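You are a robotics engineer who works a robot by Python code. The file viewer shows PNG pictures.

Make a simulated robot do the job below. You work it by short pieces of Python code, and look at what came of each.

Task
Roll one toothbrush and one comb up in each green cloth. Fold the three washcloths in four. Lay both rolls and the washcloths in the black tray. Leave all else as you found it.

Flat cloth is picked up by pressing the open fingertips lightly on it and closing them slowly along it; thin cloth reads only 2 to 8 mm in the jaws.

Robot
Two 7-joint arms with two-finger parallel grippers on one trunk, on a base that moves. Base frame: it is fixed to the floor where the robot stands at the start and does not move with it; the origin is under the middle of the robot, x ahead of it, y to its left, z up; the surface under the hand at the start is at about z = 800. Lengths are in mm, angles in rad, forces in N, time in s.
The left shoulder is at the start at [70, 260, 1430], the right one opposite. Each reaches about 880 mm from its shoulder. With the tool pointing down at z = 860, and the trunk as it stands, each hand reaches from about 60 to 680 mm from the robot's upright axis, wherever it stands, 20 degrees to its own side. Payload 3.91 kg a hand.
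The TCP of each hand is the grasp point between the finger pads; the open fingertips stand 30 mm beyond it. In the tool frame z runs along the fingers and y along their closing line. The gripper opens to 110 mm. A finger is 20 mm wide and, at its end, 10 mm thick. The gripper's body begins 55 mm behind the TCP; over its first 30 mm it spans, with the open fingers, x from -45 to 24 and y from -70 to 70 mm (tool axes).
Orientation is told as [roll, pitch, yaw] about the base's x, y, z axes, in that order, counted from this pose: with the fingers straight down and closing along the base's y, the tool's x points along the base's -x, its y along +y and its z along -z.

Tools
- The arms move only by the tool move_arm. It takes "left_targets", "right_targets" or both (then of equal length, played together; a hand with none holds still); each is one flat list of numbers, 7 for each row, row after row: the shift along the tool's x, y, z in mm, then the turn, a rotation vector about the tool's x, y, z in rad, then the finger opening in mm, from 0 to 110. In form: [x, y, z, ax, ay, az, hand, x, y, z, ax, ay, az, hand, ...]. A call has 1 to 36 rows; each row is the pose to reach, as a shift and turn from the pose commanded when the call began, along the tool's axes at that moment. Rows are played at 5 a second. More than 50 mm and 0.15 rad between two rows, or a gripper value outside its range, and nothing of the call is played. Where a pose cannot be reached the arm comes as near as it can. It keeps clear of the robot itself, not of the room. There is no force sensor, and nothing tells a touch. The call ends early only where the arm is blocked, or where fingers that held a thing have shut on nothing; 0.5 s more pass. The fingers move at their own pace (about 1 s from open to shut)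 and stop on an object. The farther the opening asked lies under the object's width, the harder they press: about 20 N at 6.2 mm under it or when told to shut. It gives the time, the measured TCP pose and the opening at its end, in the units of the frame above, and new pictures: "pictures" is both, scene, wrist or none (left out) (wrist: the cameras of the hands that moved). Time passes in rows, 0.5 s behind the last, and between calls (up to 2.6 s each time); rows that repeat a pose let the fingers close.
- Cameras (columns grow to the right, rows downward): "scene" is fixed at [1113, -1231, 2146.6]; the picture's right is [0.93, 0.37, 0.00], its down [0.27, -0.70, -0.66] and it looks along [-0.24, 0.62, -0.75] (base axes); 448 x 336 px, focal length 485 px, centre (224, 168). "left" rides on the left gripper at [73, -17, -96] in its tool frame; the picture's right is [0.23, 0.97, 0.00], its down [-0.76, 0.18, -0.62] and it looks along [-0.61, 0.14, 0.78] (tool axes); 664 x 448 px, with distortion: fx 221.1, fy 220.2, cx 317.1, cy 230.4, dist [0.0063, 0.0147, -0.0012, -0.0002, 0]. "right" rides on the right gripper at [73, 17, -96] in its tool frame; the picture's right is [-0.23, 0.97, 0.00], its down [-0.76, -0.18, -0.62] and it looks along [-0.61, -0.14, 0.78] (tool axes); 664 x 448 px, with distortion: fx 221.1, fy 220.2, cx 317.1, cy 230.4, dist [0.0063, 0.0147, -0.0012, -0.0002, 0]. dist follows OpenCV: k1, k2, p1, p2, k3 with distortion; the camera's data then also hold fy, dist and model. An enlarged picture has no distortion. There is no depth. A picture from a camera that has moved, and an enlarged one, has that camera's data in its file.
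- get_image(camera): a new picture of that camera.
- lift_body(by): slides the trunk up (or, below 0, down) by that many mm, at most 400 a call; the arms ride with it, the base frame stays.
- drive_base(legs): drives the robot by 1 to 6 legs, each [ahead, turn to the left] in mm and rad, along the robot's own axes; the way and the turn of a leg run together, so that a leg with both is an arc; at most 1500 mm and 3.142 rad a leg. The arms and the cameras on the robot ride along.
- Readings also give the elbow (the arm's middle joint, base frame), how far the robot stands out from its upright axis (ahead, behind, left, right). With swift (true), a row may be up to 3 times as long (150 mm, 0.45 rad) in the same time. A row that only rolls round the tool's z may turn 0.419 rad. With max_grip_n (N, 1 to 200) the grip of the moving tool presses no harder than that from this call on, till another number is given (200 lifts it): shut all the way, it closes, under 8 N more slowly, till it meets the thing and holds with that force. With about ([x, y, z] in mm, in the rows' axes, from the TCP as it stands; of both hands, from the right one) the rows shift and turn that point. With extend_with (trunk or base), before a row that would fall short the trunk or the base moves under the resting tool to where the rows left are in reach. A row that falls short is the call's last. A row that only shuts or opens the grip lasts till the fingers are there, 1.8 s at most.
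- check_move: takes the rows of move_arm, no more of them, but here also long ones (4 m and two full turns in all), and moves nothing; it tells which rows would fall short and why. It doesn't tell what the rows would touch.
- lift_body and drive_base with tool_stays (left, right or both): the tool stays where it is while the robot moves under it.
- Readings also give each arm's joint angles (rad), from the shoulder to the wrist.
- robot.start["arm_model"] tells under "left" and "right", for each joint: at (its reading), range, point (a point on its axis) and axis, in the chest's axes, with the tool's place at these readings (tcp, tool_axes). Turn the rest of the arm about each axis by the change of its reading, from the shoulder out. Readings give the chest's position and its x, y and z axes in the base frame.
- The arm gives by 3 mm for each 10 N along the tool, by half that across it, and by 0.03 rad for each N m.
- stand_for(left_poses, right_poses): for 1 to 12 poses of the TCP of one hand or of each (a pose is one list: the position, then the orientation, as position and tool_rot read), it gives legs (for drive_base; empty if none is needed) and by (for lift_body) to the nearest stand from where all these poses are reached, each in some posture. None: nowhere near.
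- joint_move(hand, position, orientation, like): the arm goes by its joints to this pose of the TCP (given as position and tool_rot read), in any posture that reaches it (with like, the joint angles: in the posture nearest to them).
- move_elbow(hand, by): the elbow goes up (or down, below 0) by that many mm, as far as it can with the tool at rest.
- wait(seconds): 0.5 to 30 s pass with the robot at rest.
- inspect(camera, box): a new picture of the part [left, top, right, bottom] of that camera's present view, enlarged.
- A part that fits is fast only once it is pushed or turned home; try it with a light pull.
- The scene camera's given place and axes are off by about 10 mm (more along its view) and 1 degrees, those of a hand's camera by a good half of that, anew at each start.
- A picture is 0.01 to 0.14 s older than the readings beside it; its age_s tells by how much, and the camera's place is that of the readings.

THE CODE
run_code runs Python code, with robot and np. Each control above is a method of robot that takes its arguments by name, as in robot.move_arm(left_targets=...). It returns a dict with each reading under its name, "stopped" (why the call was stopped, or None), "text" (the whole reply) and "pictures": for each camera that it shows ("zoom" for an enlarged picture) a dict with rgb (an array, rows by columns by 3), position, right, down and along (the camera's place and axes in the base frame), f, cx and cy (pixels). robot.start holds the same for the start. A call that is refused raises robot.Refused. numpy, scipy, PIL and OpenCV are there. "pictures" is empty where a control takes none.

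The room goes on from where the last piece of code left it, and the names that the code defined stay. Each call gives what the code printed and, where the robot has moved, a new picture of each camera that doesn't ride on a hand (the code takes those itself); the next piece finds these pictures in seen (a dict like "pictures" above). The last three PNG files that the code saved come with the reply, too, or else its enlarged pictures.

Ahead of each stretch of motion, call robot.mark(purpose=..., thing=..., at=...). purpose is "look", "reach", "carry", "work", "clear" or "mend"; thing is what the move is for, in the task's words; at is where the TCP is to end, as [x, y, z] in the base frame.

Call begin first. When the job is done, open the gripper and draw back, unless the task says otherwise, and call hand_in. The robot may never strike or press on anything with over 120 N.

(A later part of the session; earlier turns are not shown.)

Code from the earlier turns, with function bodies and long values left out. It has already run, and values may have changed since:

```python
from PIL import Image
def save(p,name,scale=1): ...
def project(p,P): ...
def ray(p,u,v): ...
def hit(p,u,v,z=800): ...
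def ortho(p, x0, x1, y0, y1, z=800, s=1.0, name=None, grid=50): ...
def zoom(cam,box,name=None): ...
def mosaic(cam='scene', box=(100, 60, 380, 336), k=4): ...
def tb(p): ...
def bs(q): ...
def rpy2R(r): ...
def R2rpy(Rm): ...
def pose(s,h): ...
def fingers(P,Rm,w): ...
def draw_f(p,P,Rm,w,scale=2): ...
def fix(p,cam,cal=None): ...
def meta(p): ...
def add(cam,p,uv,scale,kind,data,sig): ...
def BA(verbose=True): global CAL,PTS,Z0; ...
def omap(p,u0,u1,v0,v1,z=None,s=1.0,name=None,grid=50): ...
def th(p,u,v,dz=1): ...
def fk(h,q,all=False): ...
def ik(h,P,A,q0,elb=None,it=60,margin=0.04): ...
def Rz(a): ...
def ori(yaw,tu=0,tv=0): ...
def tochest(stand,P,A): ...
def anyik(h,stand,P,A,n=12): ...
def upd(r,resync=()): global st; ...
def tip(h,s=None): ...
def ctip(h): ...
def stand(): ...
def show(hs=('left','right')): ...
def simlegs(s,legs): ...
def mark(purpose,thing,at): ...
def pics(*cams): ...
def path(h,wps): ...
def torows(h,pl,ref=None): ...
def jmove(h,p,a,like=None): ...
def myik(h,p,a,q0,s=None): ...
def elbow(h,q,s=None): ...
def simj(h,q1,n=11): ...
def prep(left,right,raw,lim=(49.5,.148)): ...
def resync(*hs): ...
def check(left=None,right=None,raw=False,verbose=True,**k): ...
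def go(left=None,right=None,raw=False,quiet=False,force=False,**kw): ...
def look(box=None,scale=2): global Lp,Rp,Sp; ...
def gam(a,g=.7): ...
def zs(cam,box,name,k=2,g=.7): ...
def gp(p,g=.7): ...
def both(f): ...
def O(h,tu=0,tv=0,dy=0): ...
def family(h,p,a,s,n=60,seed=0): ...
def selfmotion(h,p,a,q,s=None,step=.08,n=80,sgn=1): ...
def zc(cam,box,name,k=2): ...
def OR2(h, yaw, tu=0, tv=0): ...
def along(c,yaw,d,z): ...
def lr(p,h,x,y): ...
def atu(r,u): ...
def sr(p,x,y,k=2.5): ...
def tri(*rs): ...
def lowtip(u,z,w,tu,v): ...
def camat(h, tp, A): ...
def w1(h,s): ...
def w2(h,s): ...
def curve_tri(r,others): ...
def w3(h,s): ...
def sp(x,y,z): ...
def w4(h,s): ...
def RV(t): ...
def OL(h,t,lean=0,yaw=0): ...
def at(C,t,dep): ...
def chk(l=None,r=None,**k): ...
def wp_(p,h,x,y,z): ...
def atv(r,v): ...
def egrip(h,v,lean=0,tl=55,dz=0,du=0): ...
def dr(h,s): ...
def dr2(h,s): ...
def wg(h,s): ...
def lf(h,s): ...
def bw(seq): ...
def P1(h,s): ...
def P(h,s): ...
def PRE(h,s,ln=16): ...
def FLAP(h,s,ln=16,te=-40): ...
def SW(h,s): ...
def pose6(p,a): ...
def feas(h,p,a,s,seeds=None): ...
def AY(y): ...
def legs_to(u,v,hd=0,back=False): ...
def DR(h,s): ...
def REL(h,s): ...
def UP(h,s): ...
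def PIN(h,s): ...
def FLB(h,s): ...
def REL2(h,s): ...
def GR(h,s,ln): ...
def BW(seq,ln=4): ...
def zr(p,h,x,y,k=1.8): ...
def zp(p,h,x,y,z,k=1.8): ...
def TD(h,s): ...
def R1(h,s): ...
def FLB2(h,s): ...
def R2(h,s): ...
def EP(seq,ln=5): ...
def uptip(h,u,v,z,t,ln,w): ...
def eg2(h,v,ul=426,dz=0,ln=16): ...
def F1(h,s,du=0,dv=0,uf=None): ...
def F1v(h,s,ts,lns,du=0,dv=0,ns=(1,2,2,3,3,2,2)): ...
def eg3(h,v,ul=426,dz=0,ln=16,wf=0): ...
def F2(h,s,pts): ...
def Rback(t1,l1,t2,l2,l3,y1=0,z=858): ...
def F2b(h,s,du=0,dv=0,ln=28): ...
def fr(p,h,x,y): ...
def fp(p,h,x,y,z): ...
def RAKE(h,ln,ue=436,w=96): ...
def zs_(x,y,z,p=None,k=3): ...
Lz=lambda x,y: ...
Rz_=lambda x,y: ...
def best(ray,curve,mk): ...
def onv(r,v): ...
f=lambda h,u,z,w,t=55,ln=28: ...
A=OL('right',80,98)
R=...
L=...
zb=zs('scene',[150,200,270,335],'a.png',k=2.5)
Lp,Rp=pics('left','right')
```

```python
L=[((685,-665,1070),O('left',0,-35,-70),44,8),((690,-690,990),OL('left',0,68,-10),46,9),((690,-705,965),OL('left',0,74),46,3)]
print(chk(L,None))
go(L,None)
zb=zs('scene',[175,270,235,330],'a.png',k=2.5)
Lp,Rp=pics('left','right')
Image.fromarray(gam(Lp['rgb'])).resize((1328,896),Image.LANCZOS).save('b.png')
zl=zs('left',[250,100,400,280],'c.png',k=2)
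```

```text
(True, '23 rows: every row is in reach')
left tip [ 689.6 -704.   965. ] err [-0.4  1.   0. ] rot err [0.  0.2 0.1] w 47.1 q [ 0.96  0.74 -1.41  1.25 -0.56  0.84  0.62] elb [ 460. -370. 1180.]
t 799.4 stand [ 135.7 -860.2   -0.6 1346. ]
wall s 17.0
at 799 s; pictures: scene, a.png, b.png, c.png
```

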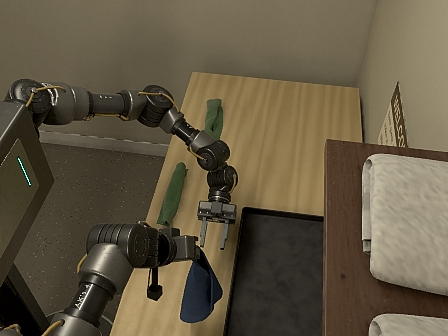

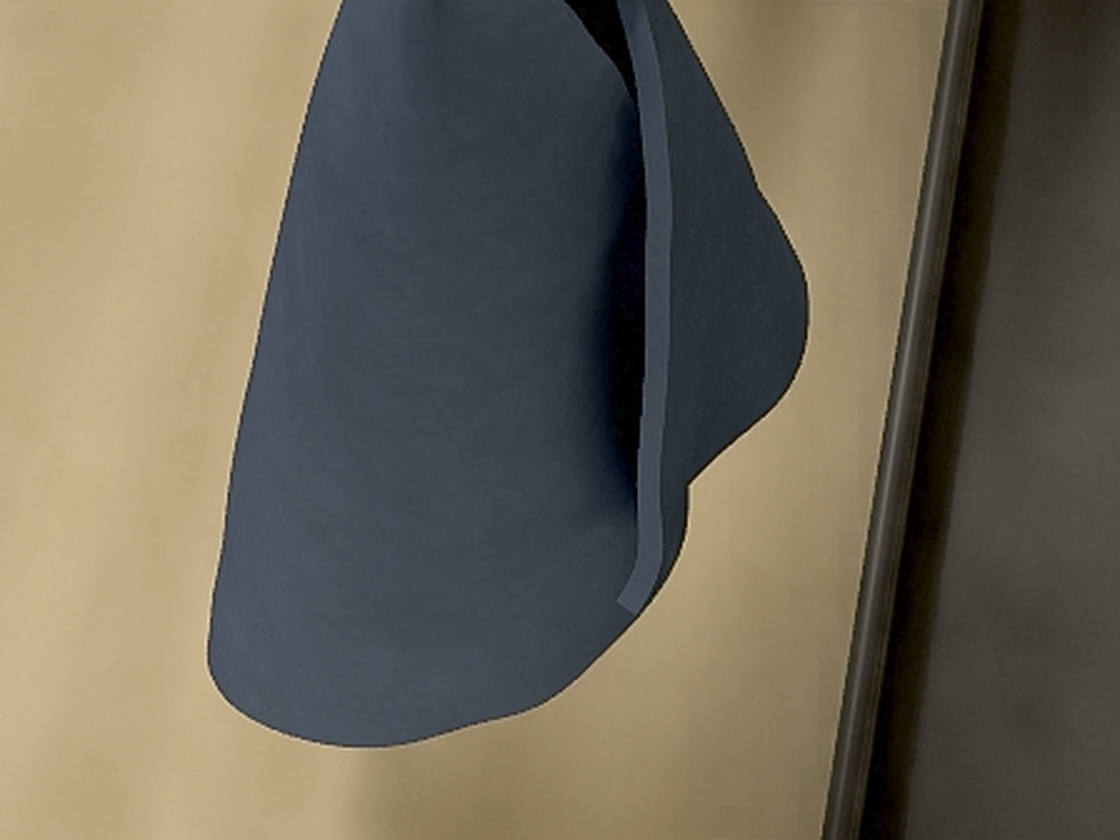

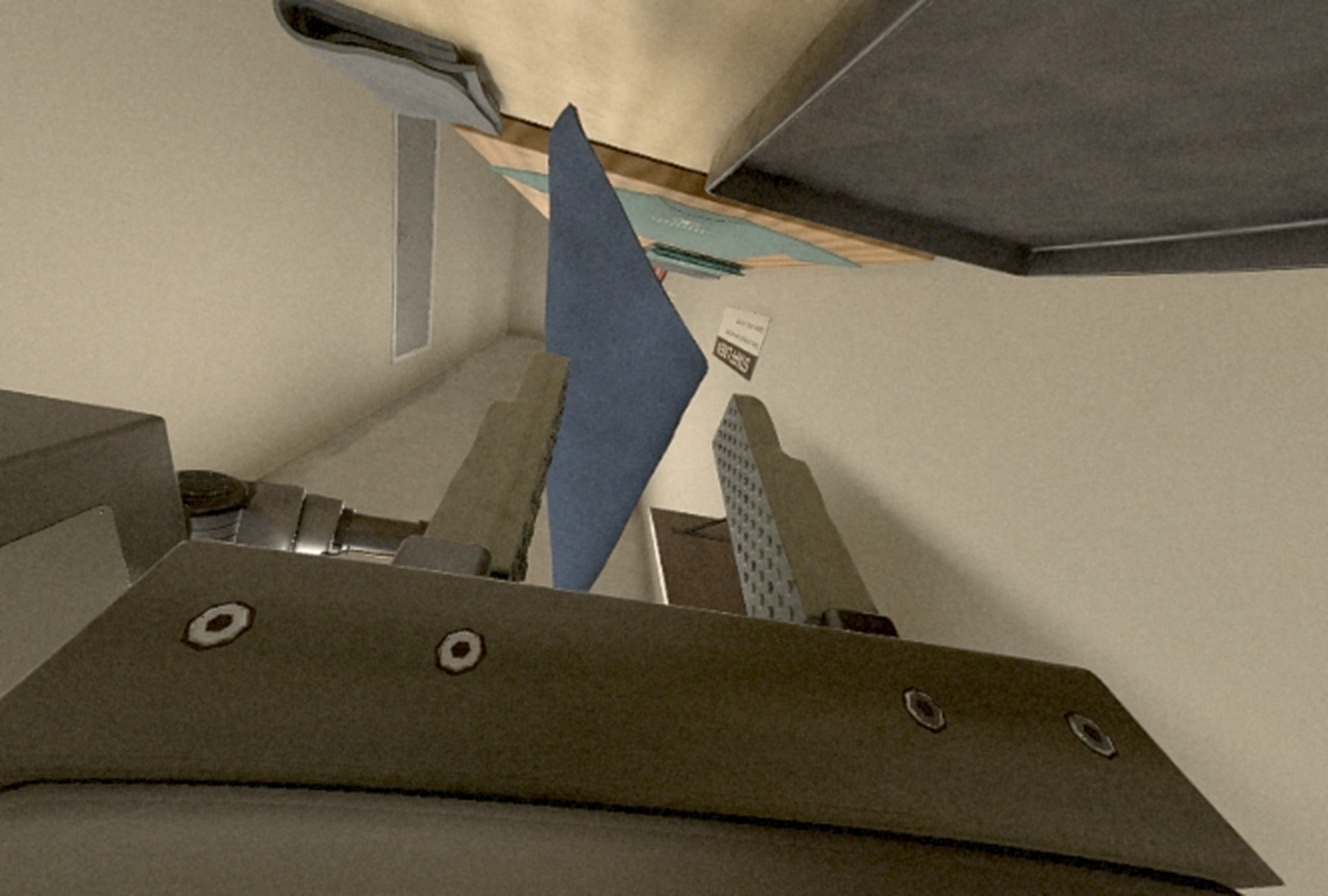

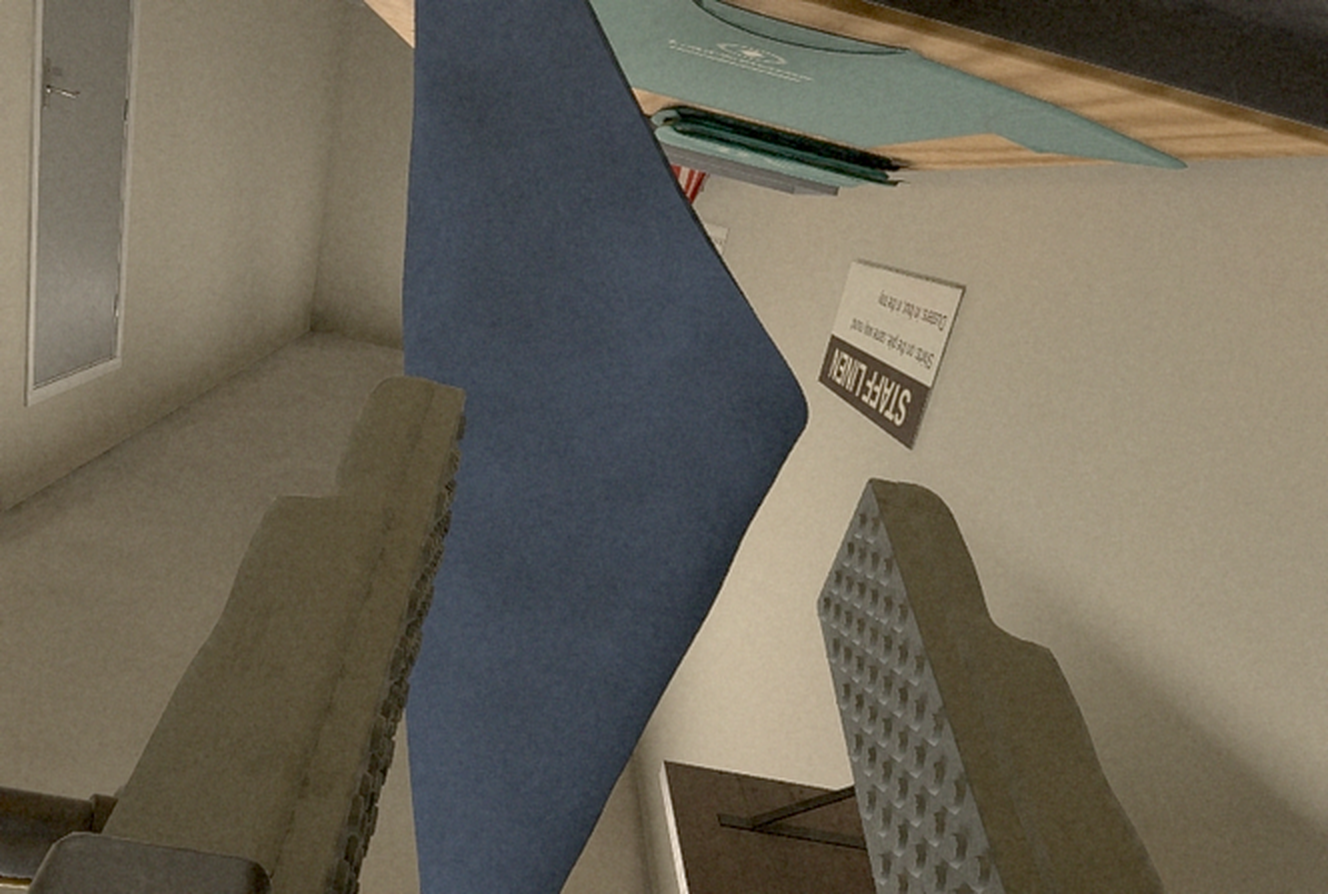

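```python
R=[((682,-885,1208),O('right',10,18,60),0,9),((682,-890,1210),O('right',0,8,120),0,9),((682,-890,1210),O('right',-3,6,158),0,7),((682,-890,1210),O('right',-3,6,160),0,2)]
print(chk(None,R))
go(None,R)
zb=zs('scene',[160,250,250,335],'a.png',k=2.5)
Lp,Rp=pics('left','right')
Image.fromarray(gam(Lp['rgb'])).resize((1328,896),Image.LANCZOS).save('b.png')
Image.fromarray(gam(Rp['rgb'])).resize((1328,896),Image.LANCZOS).save('c.png')
```

```text
(True, '27 rows: every row is in reach')
right tip [ 681.3 -889.5 1210.3] err [-0.7  0.5  0.3] rot err [-0.3  0.1 -0.1] w 2.9 q [ 2.16  0.02 -2.08  1.43 -1.04  0.72 -1.33] elb [  527. -1106.  1545.]
t 805.2 stand [ 136.1 -860.5   -0.6 1346.1]
wall s 15.2
at 806 s; pictures: scene, a.png, b.png, c.png
```

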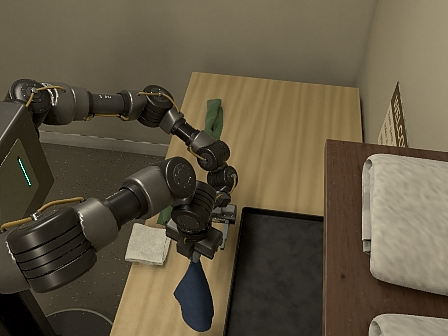

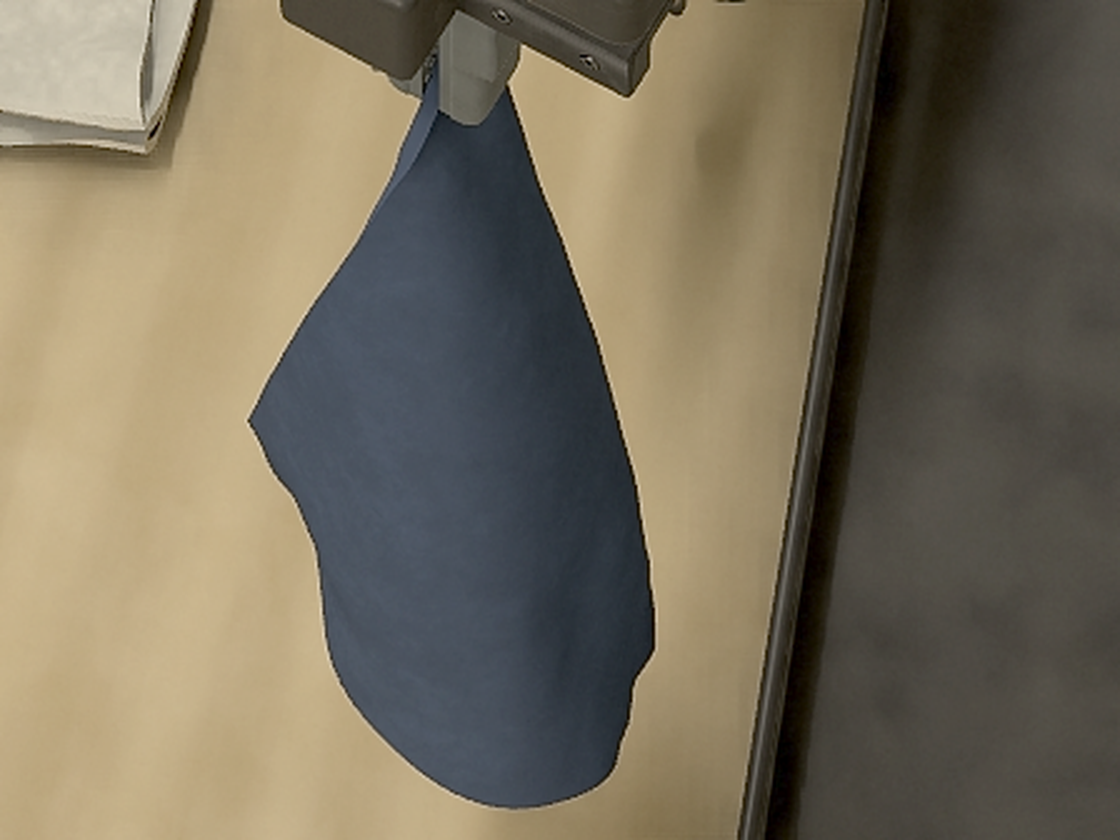

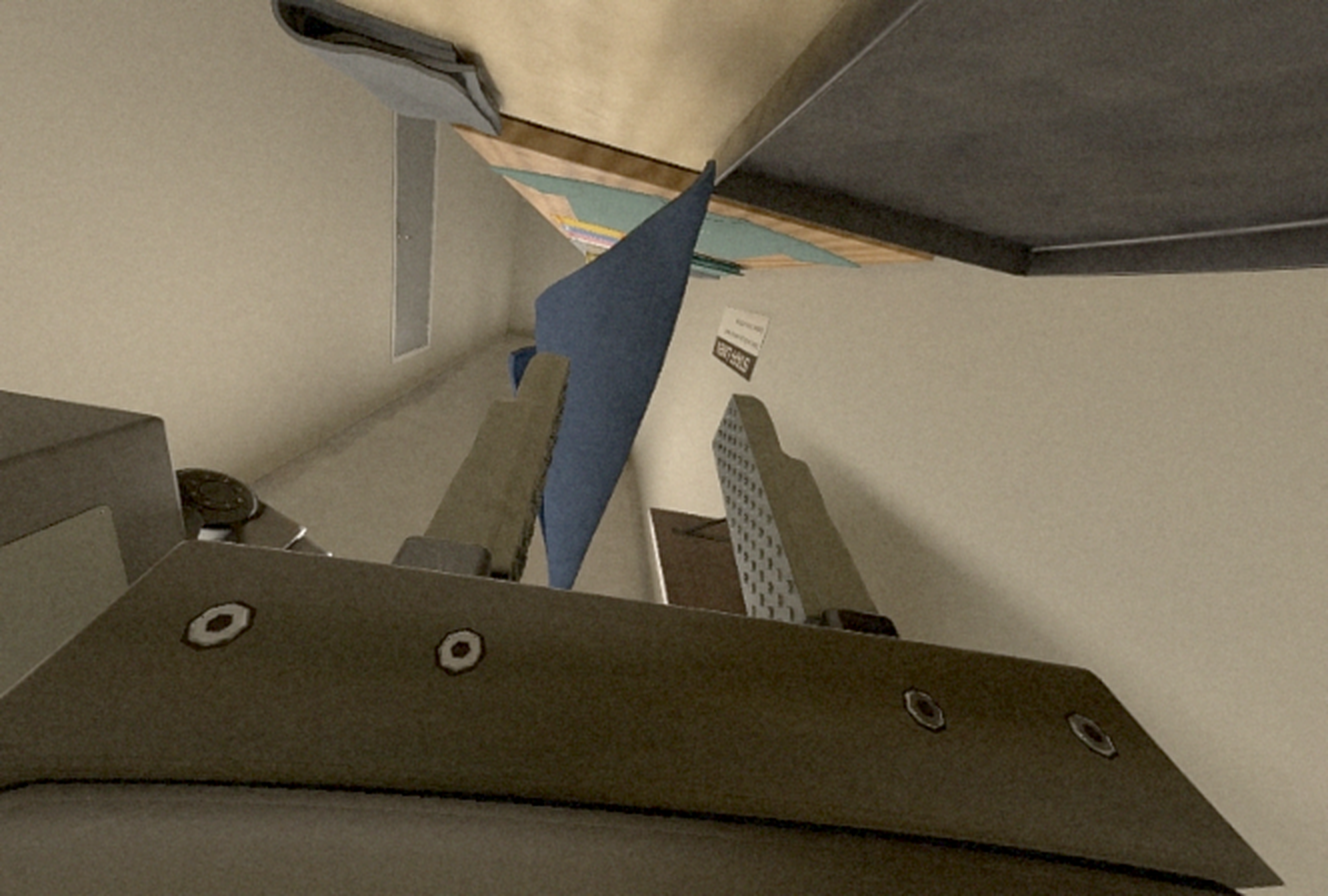

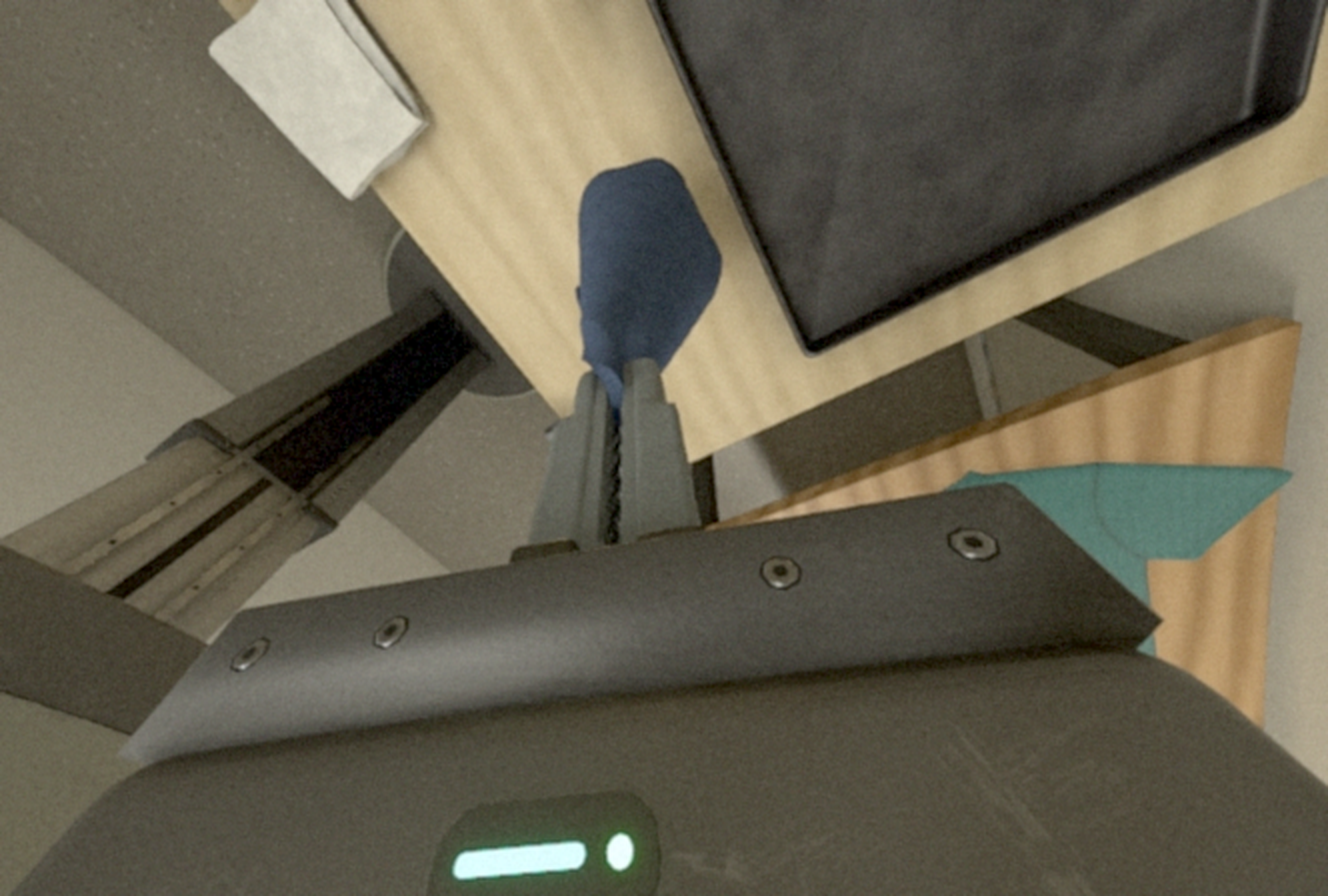

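```python
zl=zs('left',[235,130,320,230],'b.png',k=2)
zr_=zs('right',[265,70,375,200],'c.png',k=2)
print(tri(zr(zb,'scene',249,421,2.5),fr(Lp,'left',512,355)))
```

```text
(array([ 618.3, -871.1,  993.2]), [1.3, 1.3])
at 806 s; pictures: b.png, c.png
```

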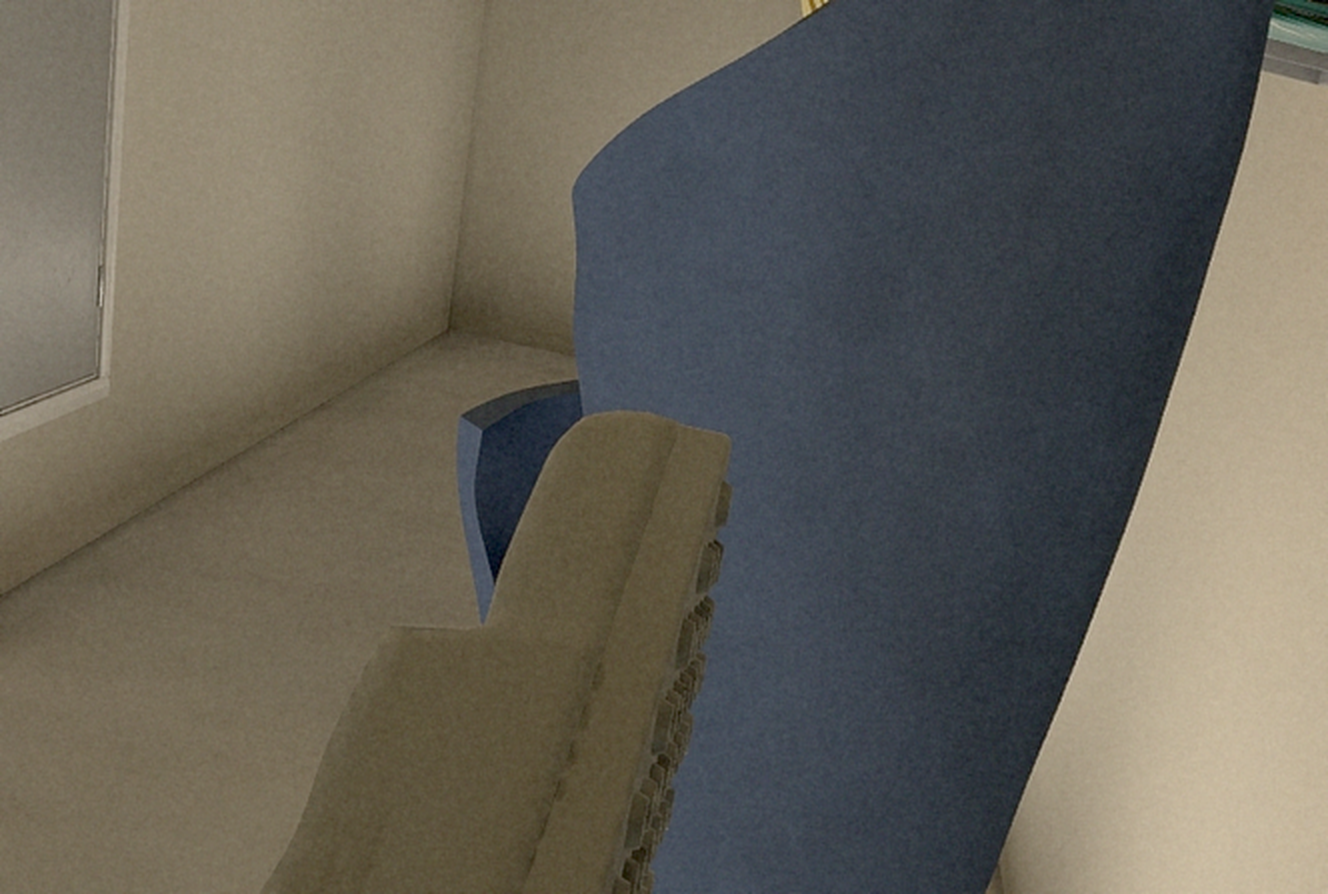

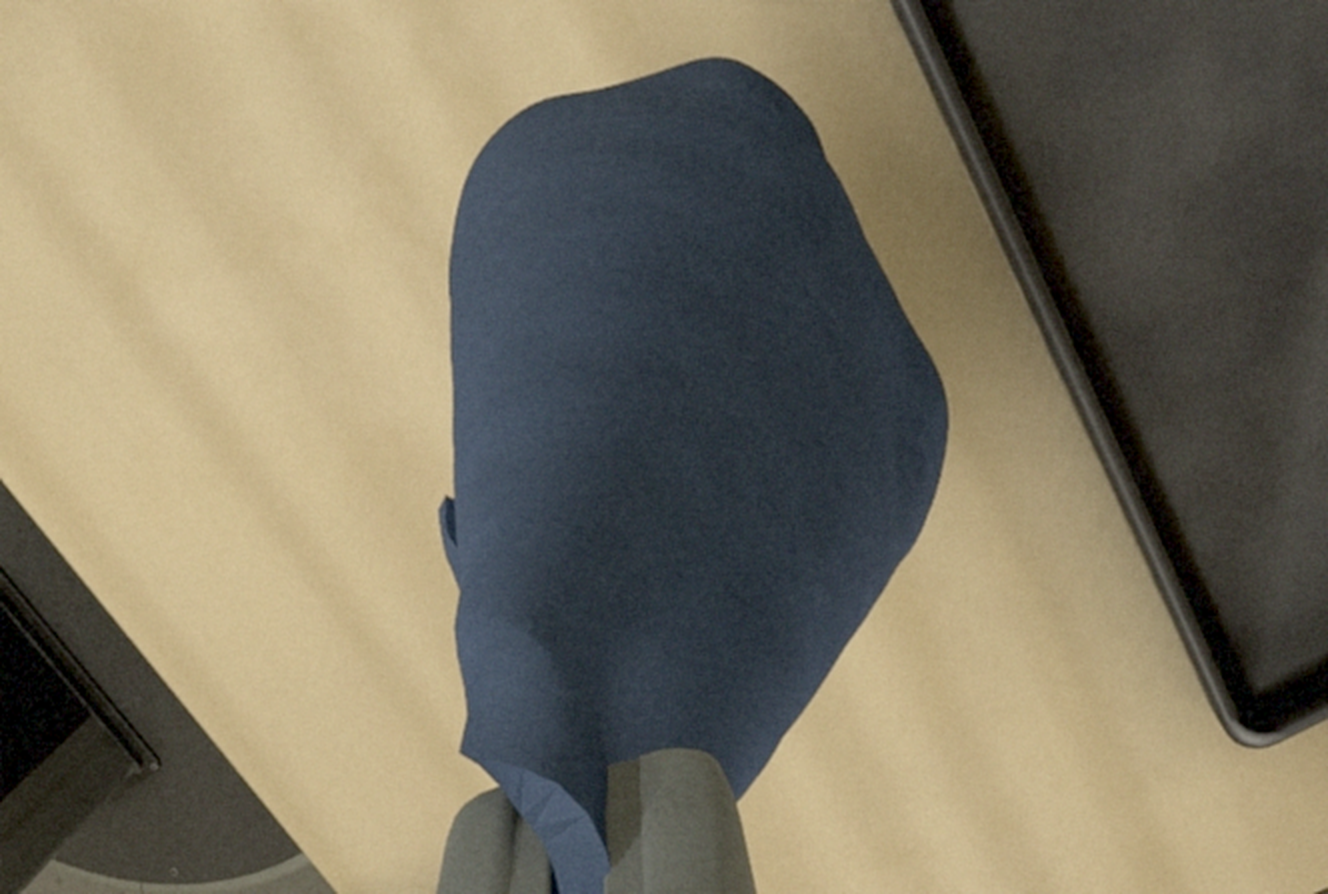

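```python
def match(rayA,poly,fB):
    best=None
    for a,b in zip(poly[:-1],poly[1:]):
        for s in np.linspace(0,1,30):
            p=np.array(a)*(1-s)+np.array(b)*s; t=tri(rayA,fB(*p))
            o,d=rayA; e=np.linalg.norm(np.cross(t[0]-o,d))
            if best is None or e<best[1]: best=(t[0],round(e,2),p.round())
    return best
low=[(249,421),(275,468),(297,497),(318,555),(327,640)]; up=[(249,421),(300,333),(360,240),(420,110)]
fS=lambda x,y: zr(zb,'scene',x,y,2.5)
print('corner',tri(zr(zl,'left',463,416,2),fS(249,421)))
for p in ((500,396),(540,386),(578,381)): print('low',match(zr(zl,'left',*p,2),low,fS))
for p in ((457,470),(466,550),(482,620)): print('up',match(zr(zl,'left',*p,2),up,fS))
print('wall',tri(zr(zl,'left',574,190,2),zr(zr_,'right',470,170,2)))
```

```text
corner (array([ 617.5, -870.4,  992.1]), [0.8, 0.8])
low (array([ 622.2, -876.1,  988.9]), np.float64(0.04), array([265., 450.]))
low (array([ 626.9, -881.1,  987.1]), np.float64(0.05), array([279., 473.]))
low (array([ 631.8, -885.7,  985.9]), np.float64(0.05), array([295., 494.]))
up (array([ 618. , -874.2, 1000.6]), np.float64(0.33), array([249., 421.]))
up (array([ 619.9, -880.7, 1013.8]), np.float64(0.64), array([249., 421.]))
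up (array([ 622.4, -887.1, 1026.3]), np.float64(0.4), array([249., 421.]))
wall (array([ 645.1, -823.3,  951.7]), [9.1, 9.1])
at 806 s; pictures: none, as the robot has not moved
```

```python
A=OL('left',8,88,28)
L=[((625,-780,990),OL('left',5,84,20),30,5),((606,-842,997),A,24,4),((631,-891,997),A,24,4),((631,-891,997),A,10,1),((631,-891,997),A,0,2),((631,-891,997),A,0,2)]
print(chk(L,None))
mark('mend','blue washcloth',(631,-891,997))
go(L,None,max_grip_n=16)
zb=zs('scene',[140,250,240,335],'a.png',k=2.5)
zl=zs('left',[230,80,420,280],'b.png',k=2)
```

```text
(True, '18 rows: every row is in reach')
left tip [ 630.6 -890.8  997. ] err [-0.4  0.2  0. ] rot err [-0.2  0.1  0.2] w 2.9 q [ 0.48  0.55 -1.21  1.81  0.08  0.    0.51] elb [ 376. -429. 1051.]
t 810.4 stand [ 136.  -860.4   -0.6 1345.1]
wall s 8.8
at 810 s; pictures: scene, a.png, b.png
```

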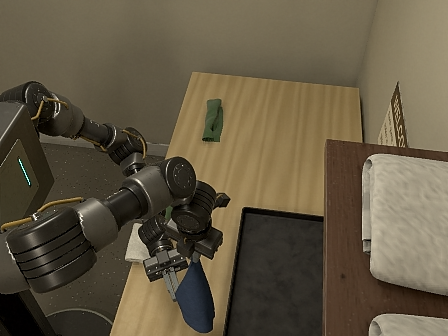

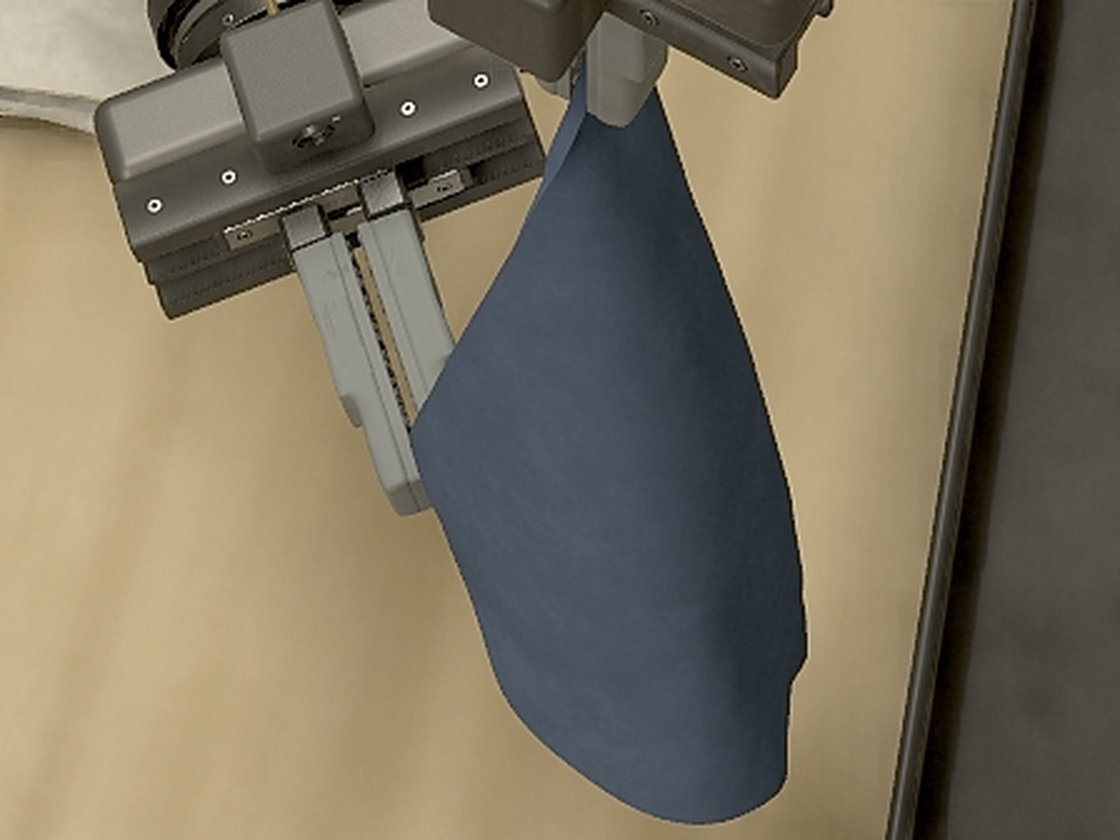

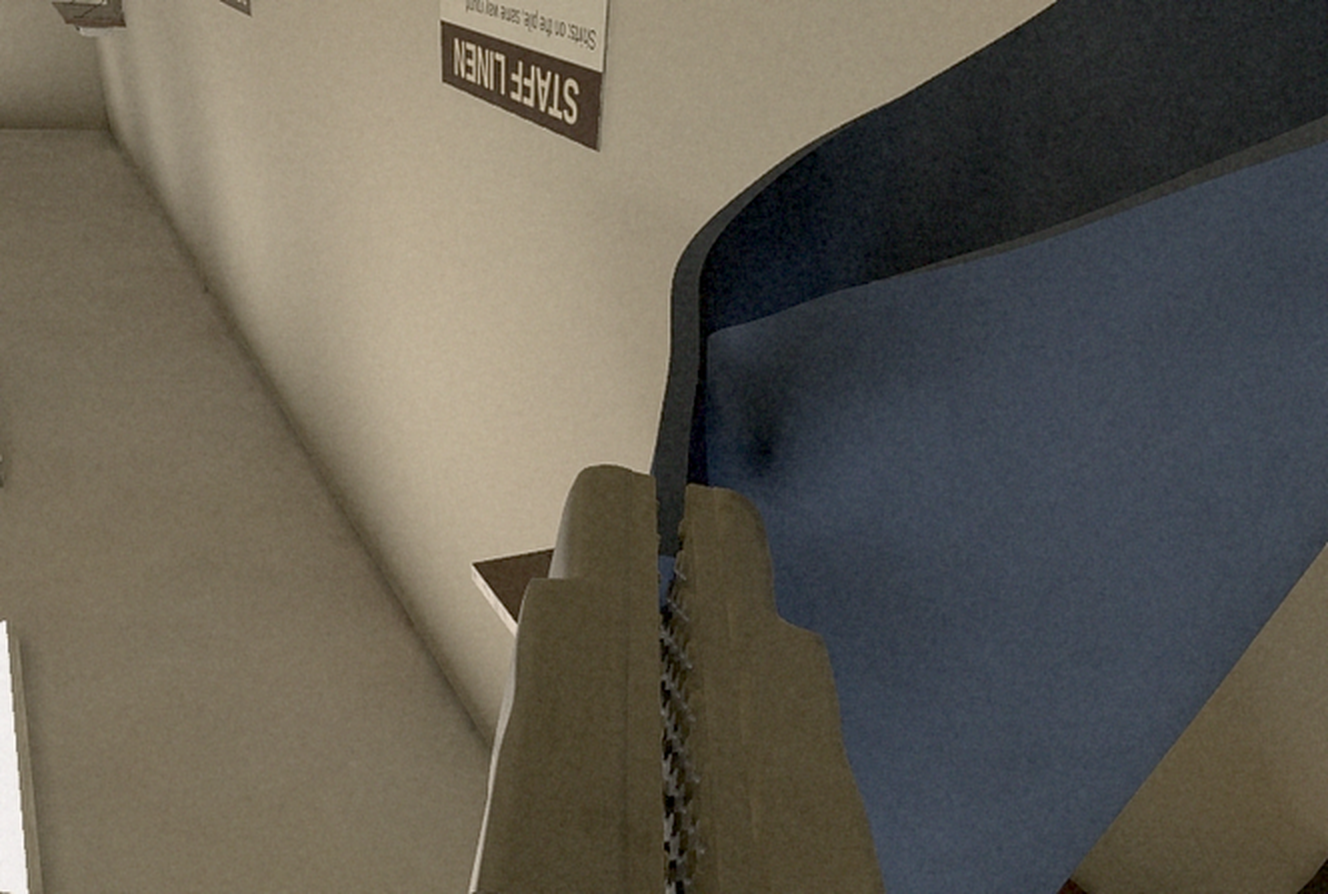

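```python
L=[];R=[]
for s,n in ((.2,5),(.4,5),(.6,5),(.8,5),(1,5)):
    a=np.radians(90*(1-s)); du=-51*(1-s); rr=np.sqrt((216+8*s**2)**2-du**2)
    d=np.array([du,rr*np.cos(a),-rr*np.sin(a)])
    m=np.array([656.5,-890.5,1103.5])*(1-s)+np.array([690,-857,1120])*s+np.array([0,0,22*np.sin(np.pi*s)])
    L.append((m+d/2,OL('left',8+2*s,88-60*s,28*(1-s)),0,n))
    R.append((m-d/2,O('right',-3+13*s,6+26*s,160*(1-s)) if s<1 else OL('right',10,32),0,n))
print(chk(L,R))
mark('mend','blue washcloth',L[-1][0])
go(L,R)
zb=zs('scene',[140,220,260,335],'a.png',k=2.5)
Lp,Rp=pics('left','right')
Image.fromarray(gam(Lp['rgb'])).resize((1328,896),Image.LANCZOS).save('b.png')
Image.fromarray(gam(Rp['rgb'])).resize((1328,896),Image.LANCZOS).save('c.png')
```

```text
(True, '25 rows: every row is in reach')
left tip [ 689.8 -744.9 1119.7] err [-0.2  0.1 -0.3] rot err [ 0.3 -0.1  0. ] w 2.6 q [ 1.52  0.64 -1.37  1.84 -1.23  0.03  1.18] elb [ 532. -403. 1338.]
right tip [ 689.2 -969.3 1119.8] err [-0.8 -0.3 -0.2] rot err [-0.1 -0.1 -0.1] w 2.9 q [ 1.66  0.64 -1.64  1.84 -0.95  0.12  1.2 ] elb [  521. -1327.  1375.]
t 815.9 stand [ 135.9 -861.1   -0.6 1346.8]
wall s 15.7
at 817 s; pictures: scene, a.png, b.png, c.png
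```

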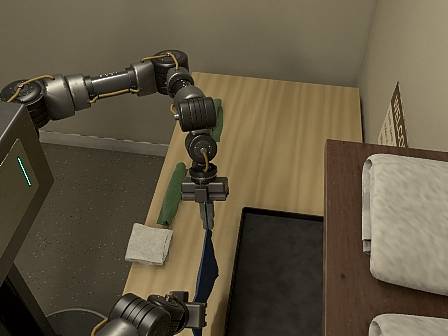

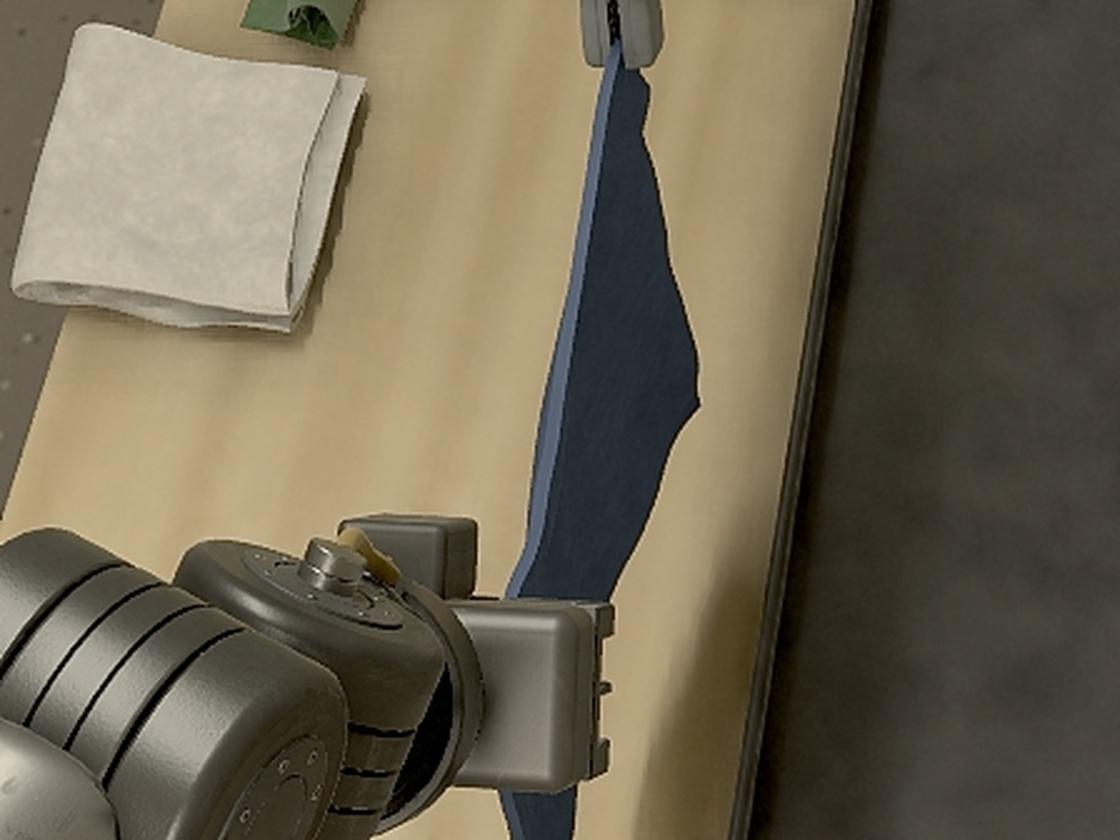

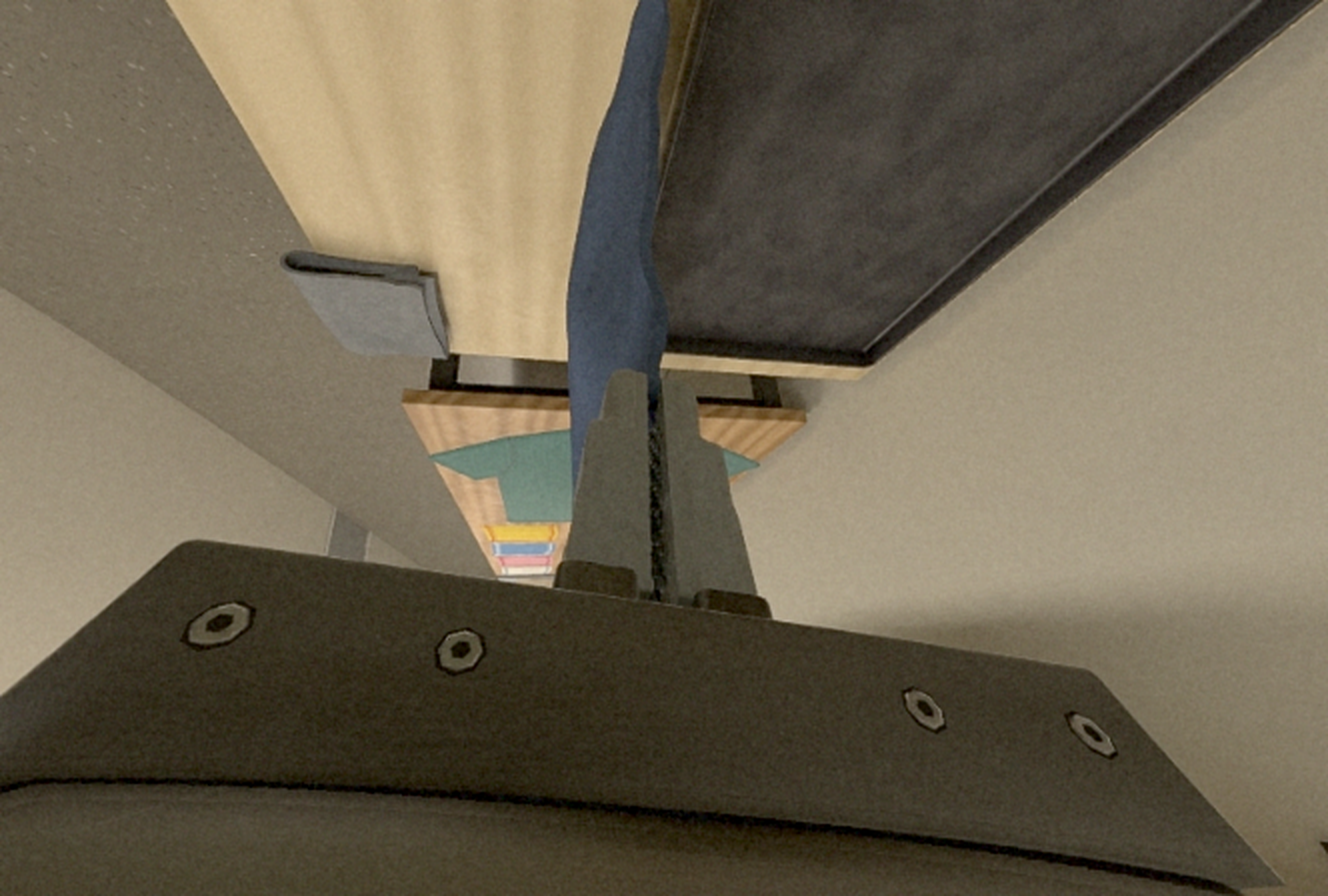

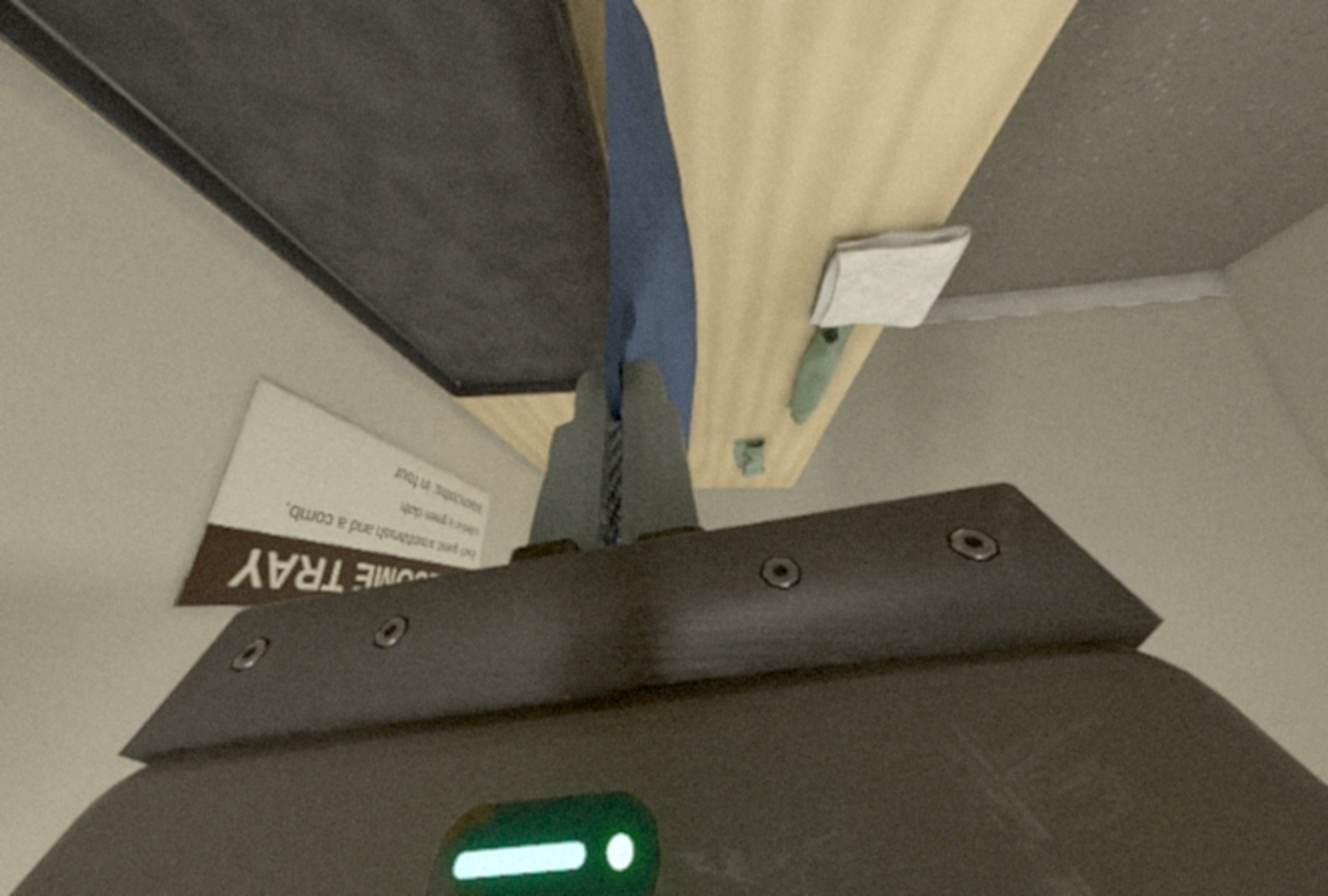

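```python
vc=-857; VG={'left':vc+113,'right':vc-113}
seq=[(712,1078,12,30,3),(708,1050,14,30,2),(680,1030,16,30,2),(630,992,22,30,3),(570,940,30,30,3),(505,884,40,27,3),(462,848,48,24,3),(438,828,52,22,3)]
L,R=both(lambda h,s:[((u,VG[h],z),OL(h,t,ln+(0 if s>0 else 5)),0,n) for u,z,t,ln,n in seq])
print(chk(L,R))
mark('work','blue washcloth',(438,vc,828))
go(L,R)
look([90,245,210,335])
```

```text
(True, '22 rows: every row is in reach')
left tip [ 437.3 -744.   827.8] err [-0.7  0.  -0.2] rot err [ 0. -0. -0.] w 2.6 q [-0.1   0.64 -1.4   2.07  0.9  -0.52 -1.15] elb [ 182. -399. 1025.]
right tip [ 436.3 -970.8  828. ] err [-1.7 -0.8 -0. ] rot err [-0.1 -0.2 -0.1] w 2.9 q [ 0.16  0.69 -1.74  2.05  0.98 -0.51 -0.98] elb [  244. -1338.  1037.]
t 821.9 stand [ 135.6 -860.6   -0.6 1345.5]
wall s 16.4
at 822 s; pictures: scene, a.png, b.png, c.png
```

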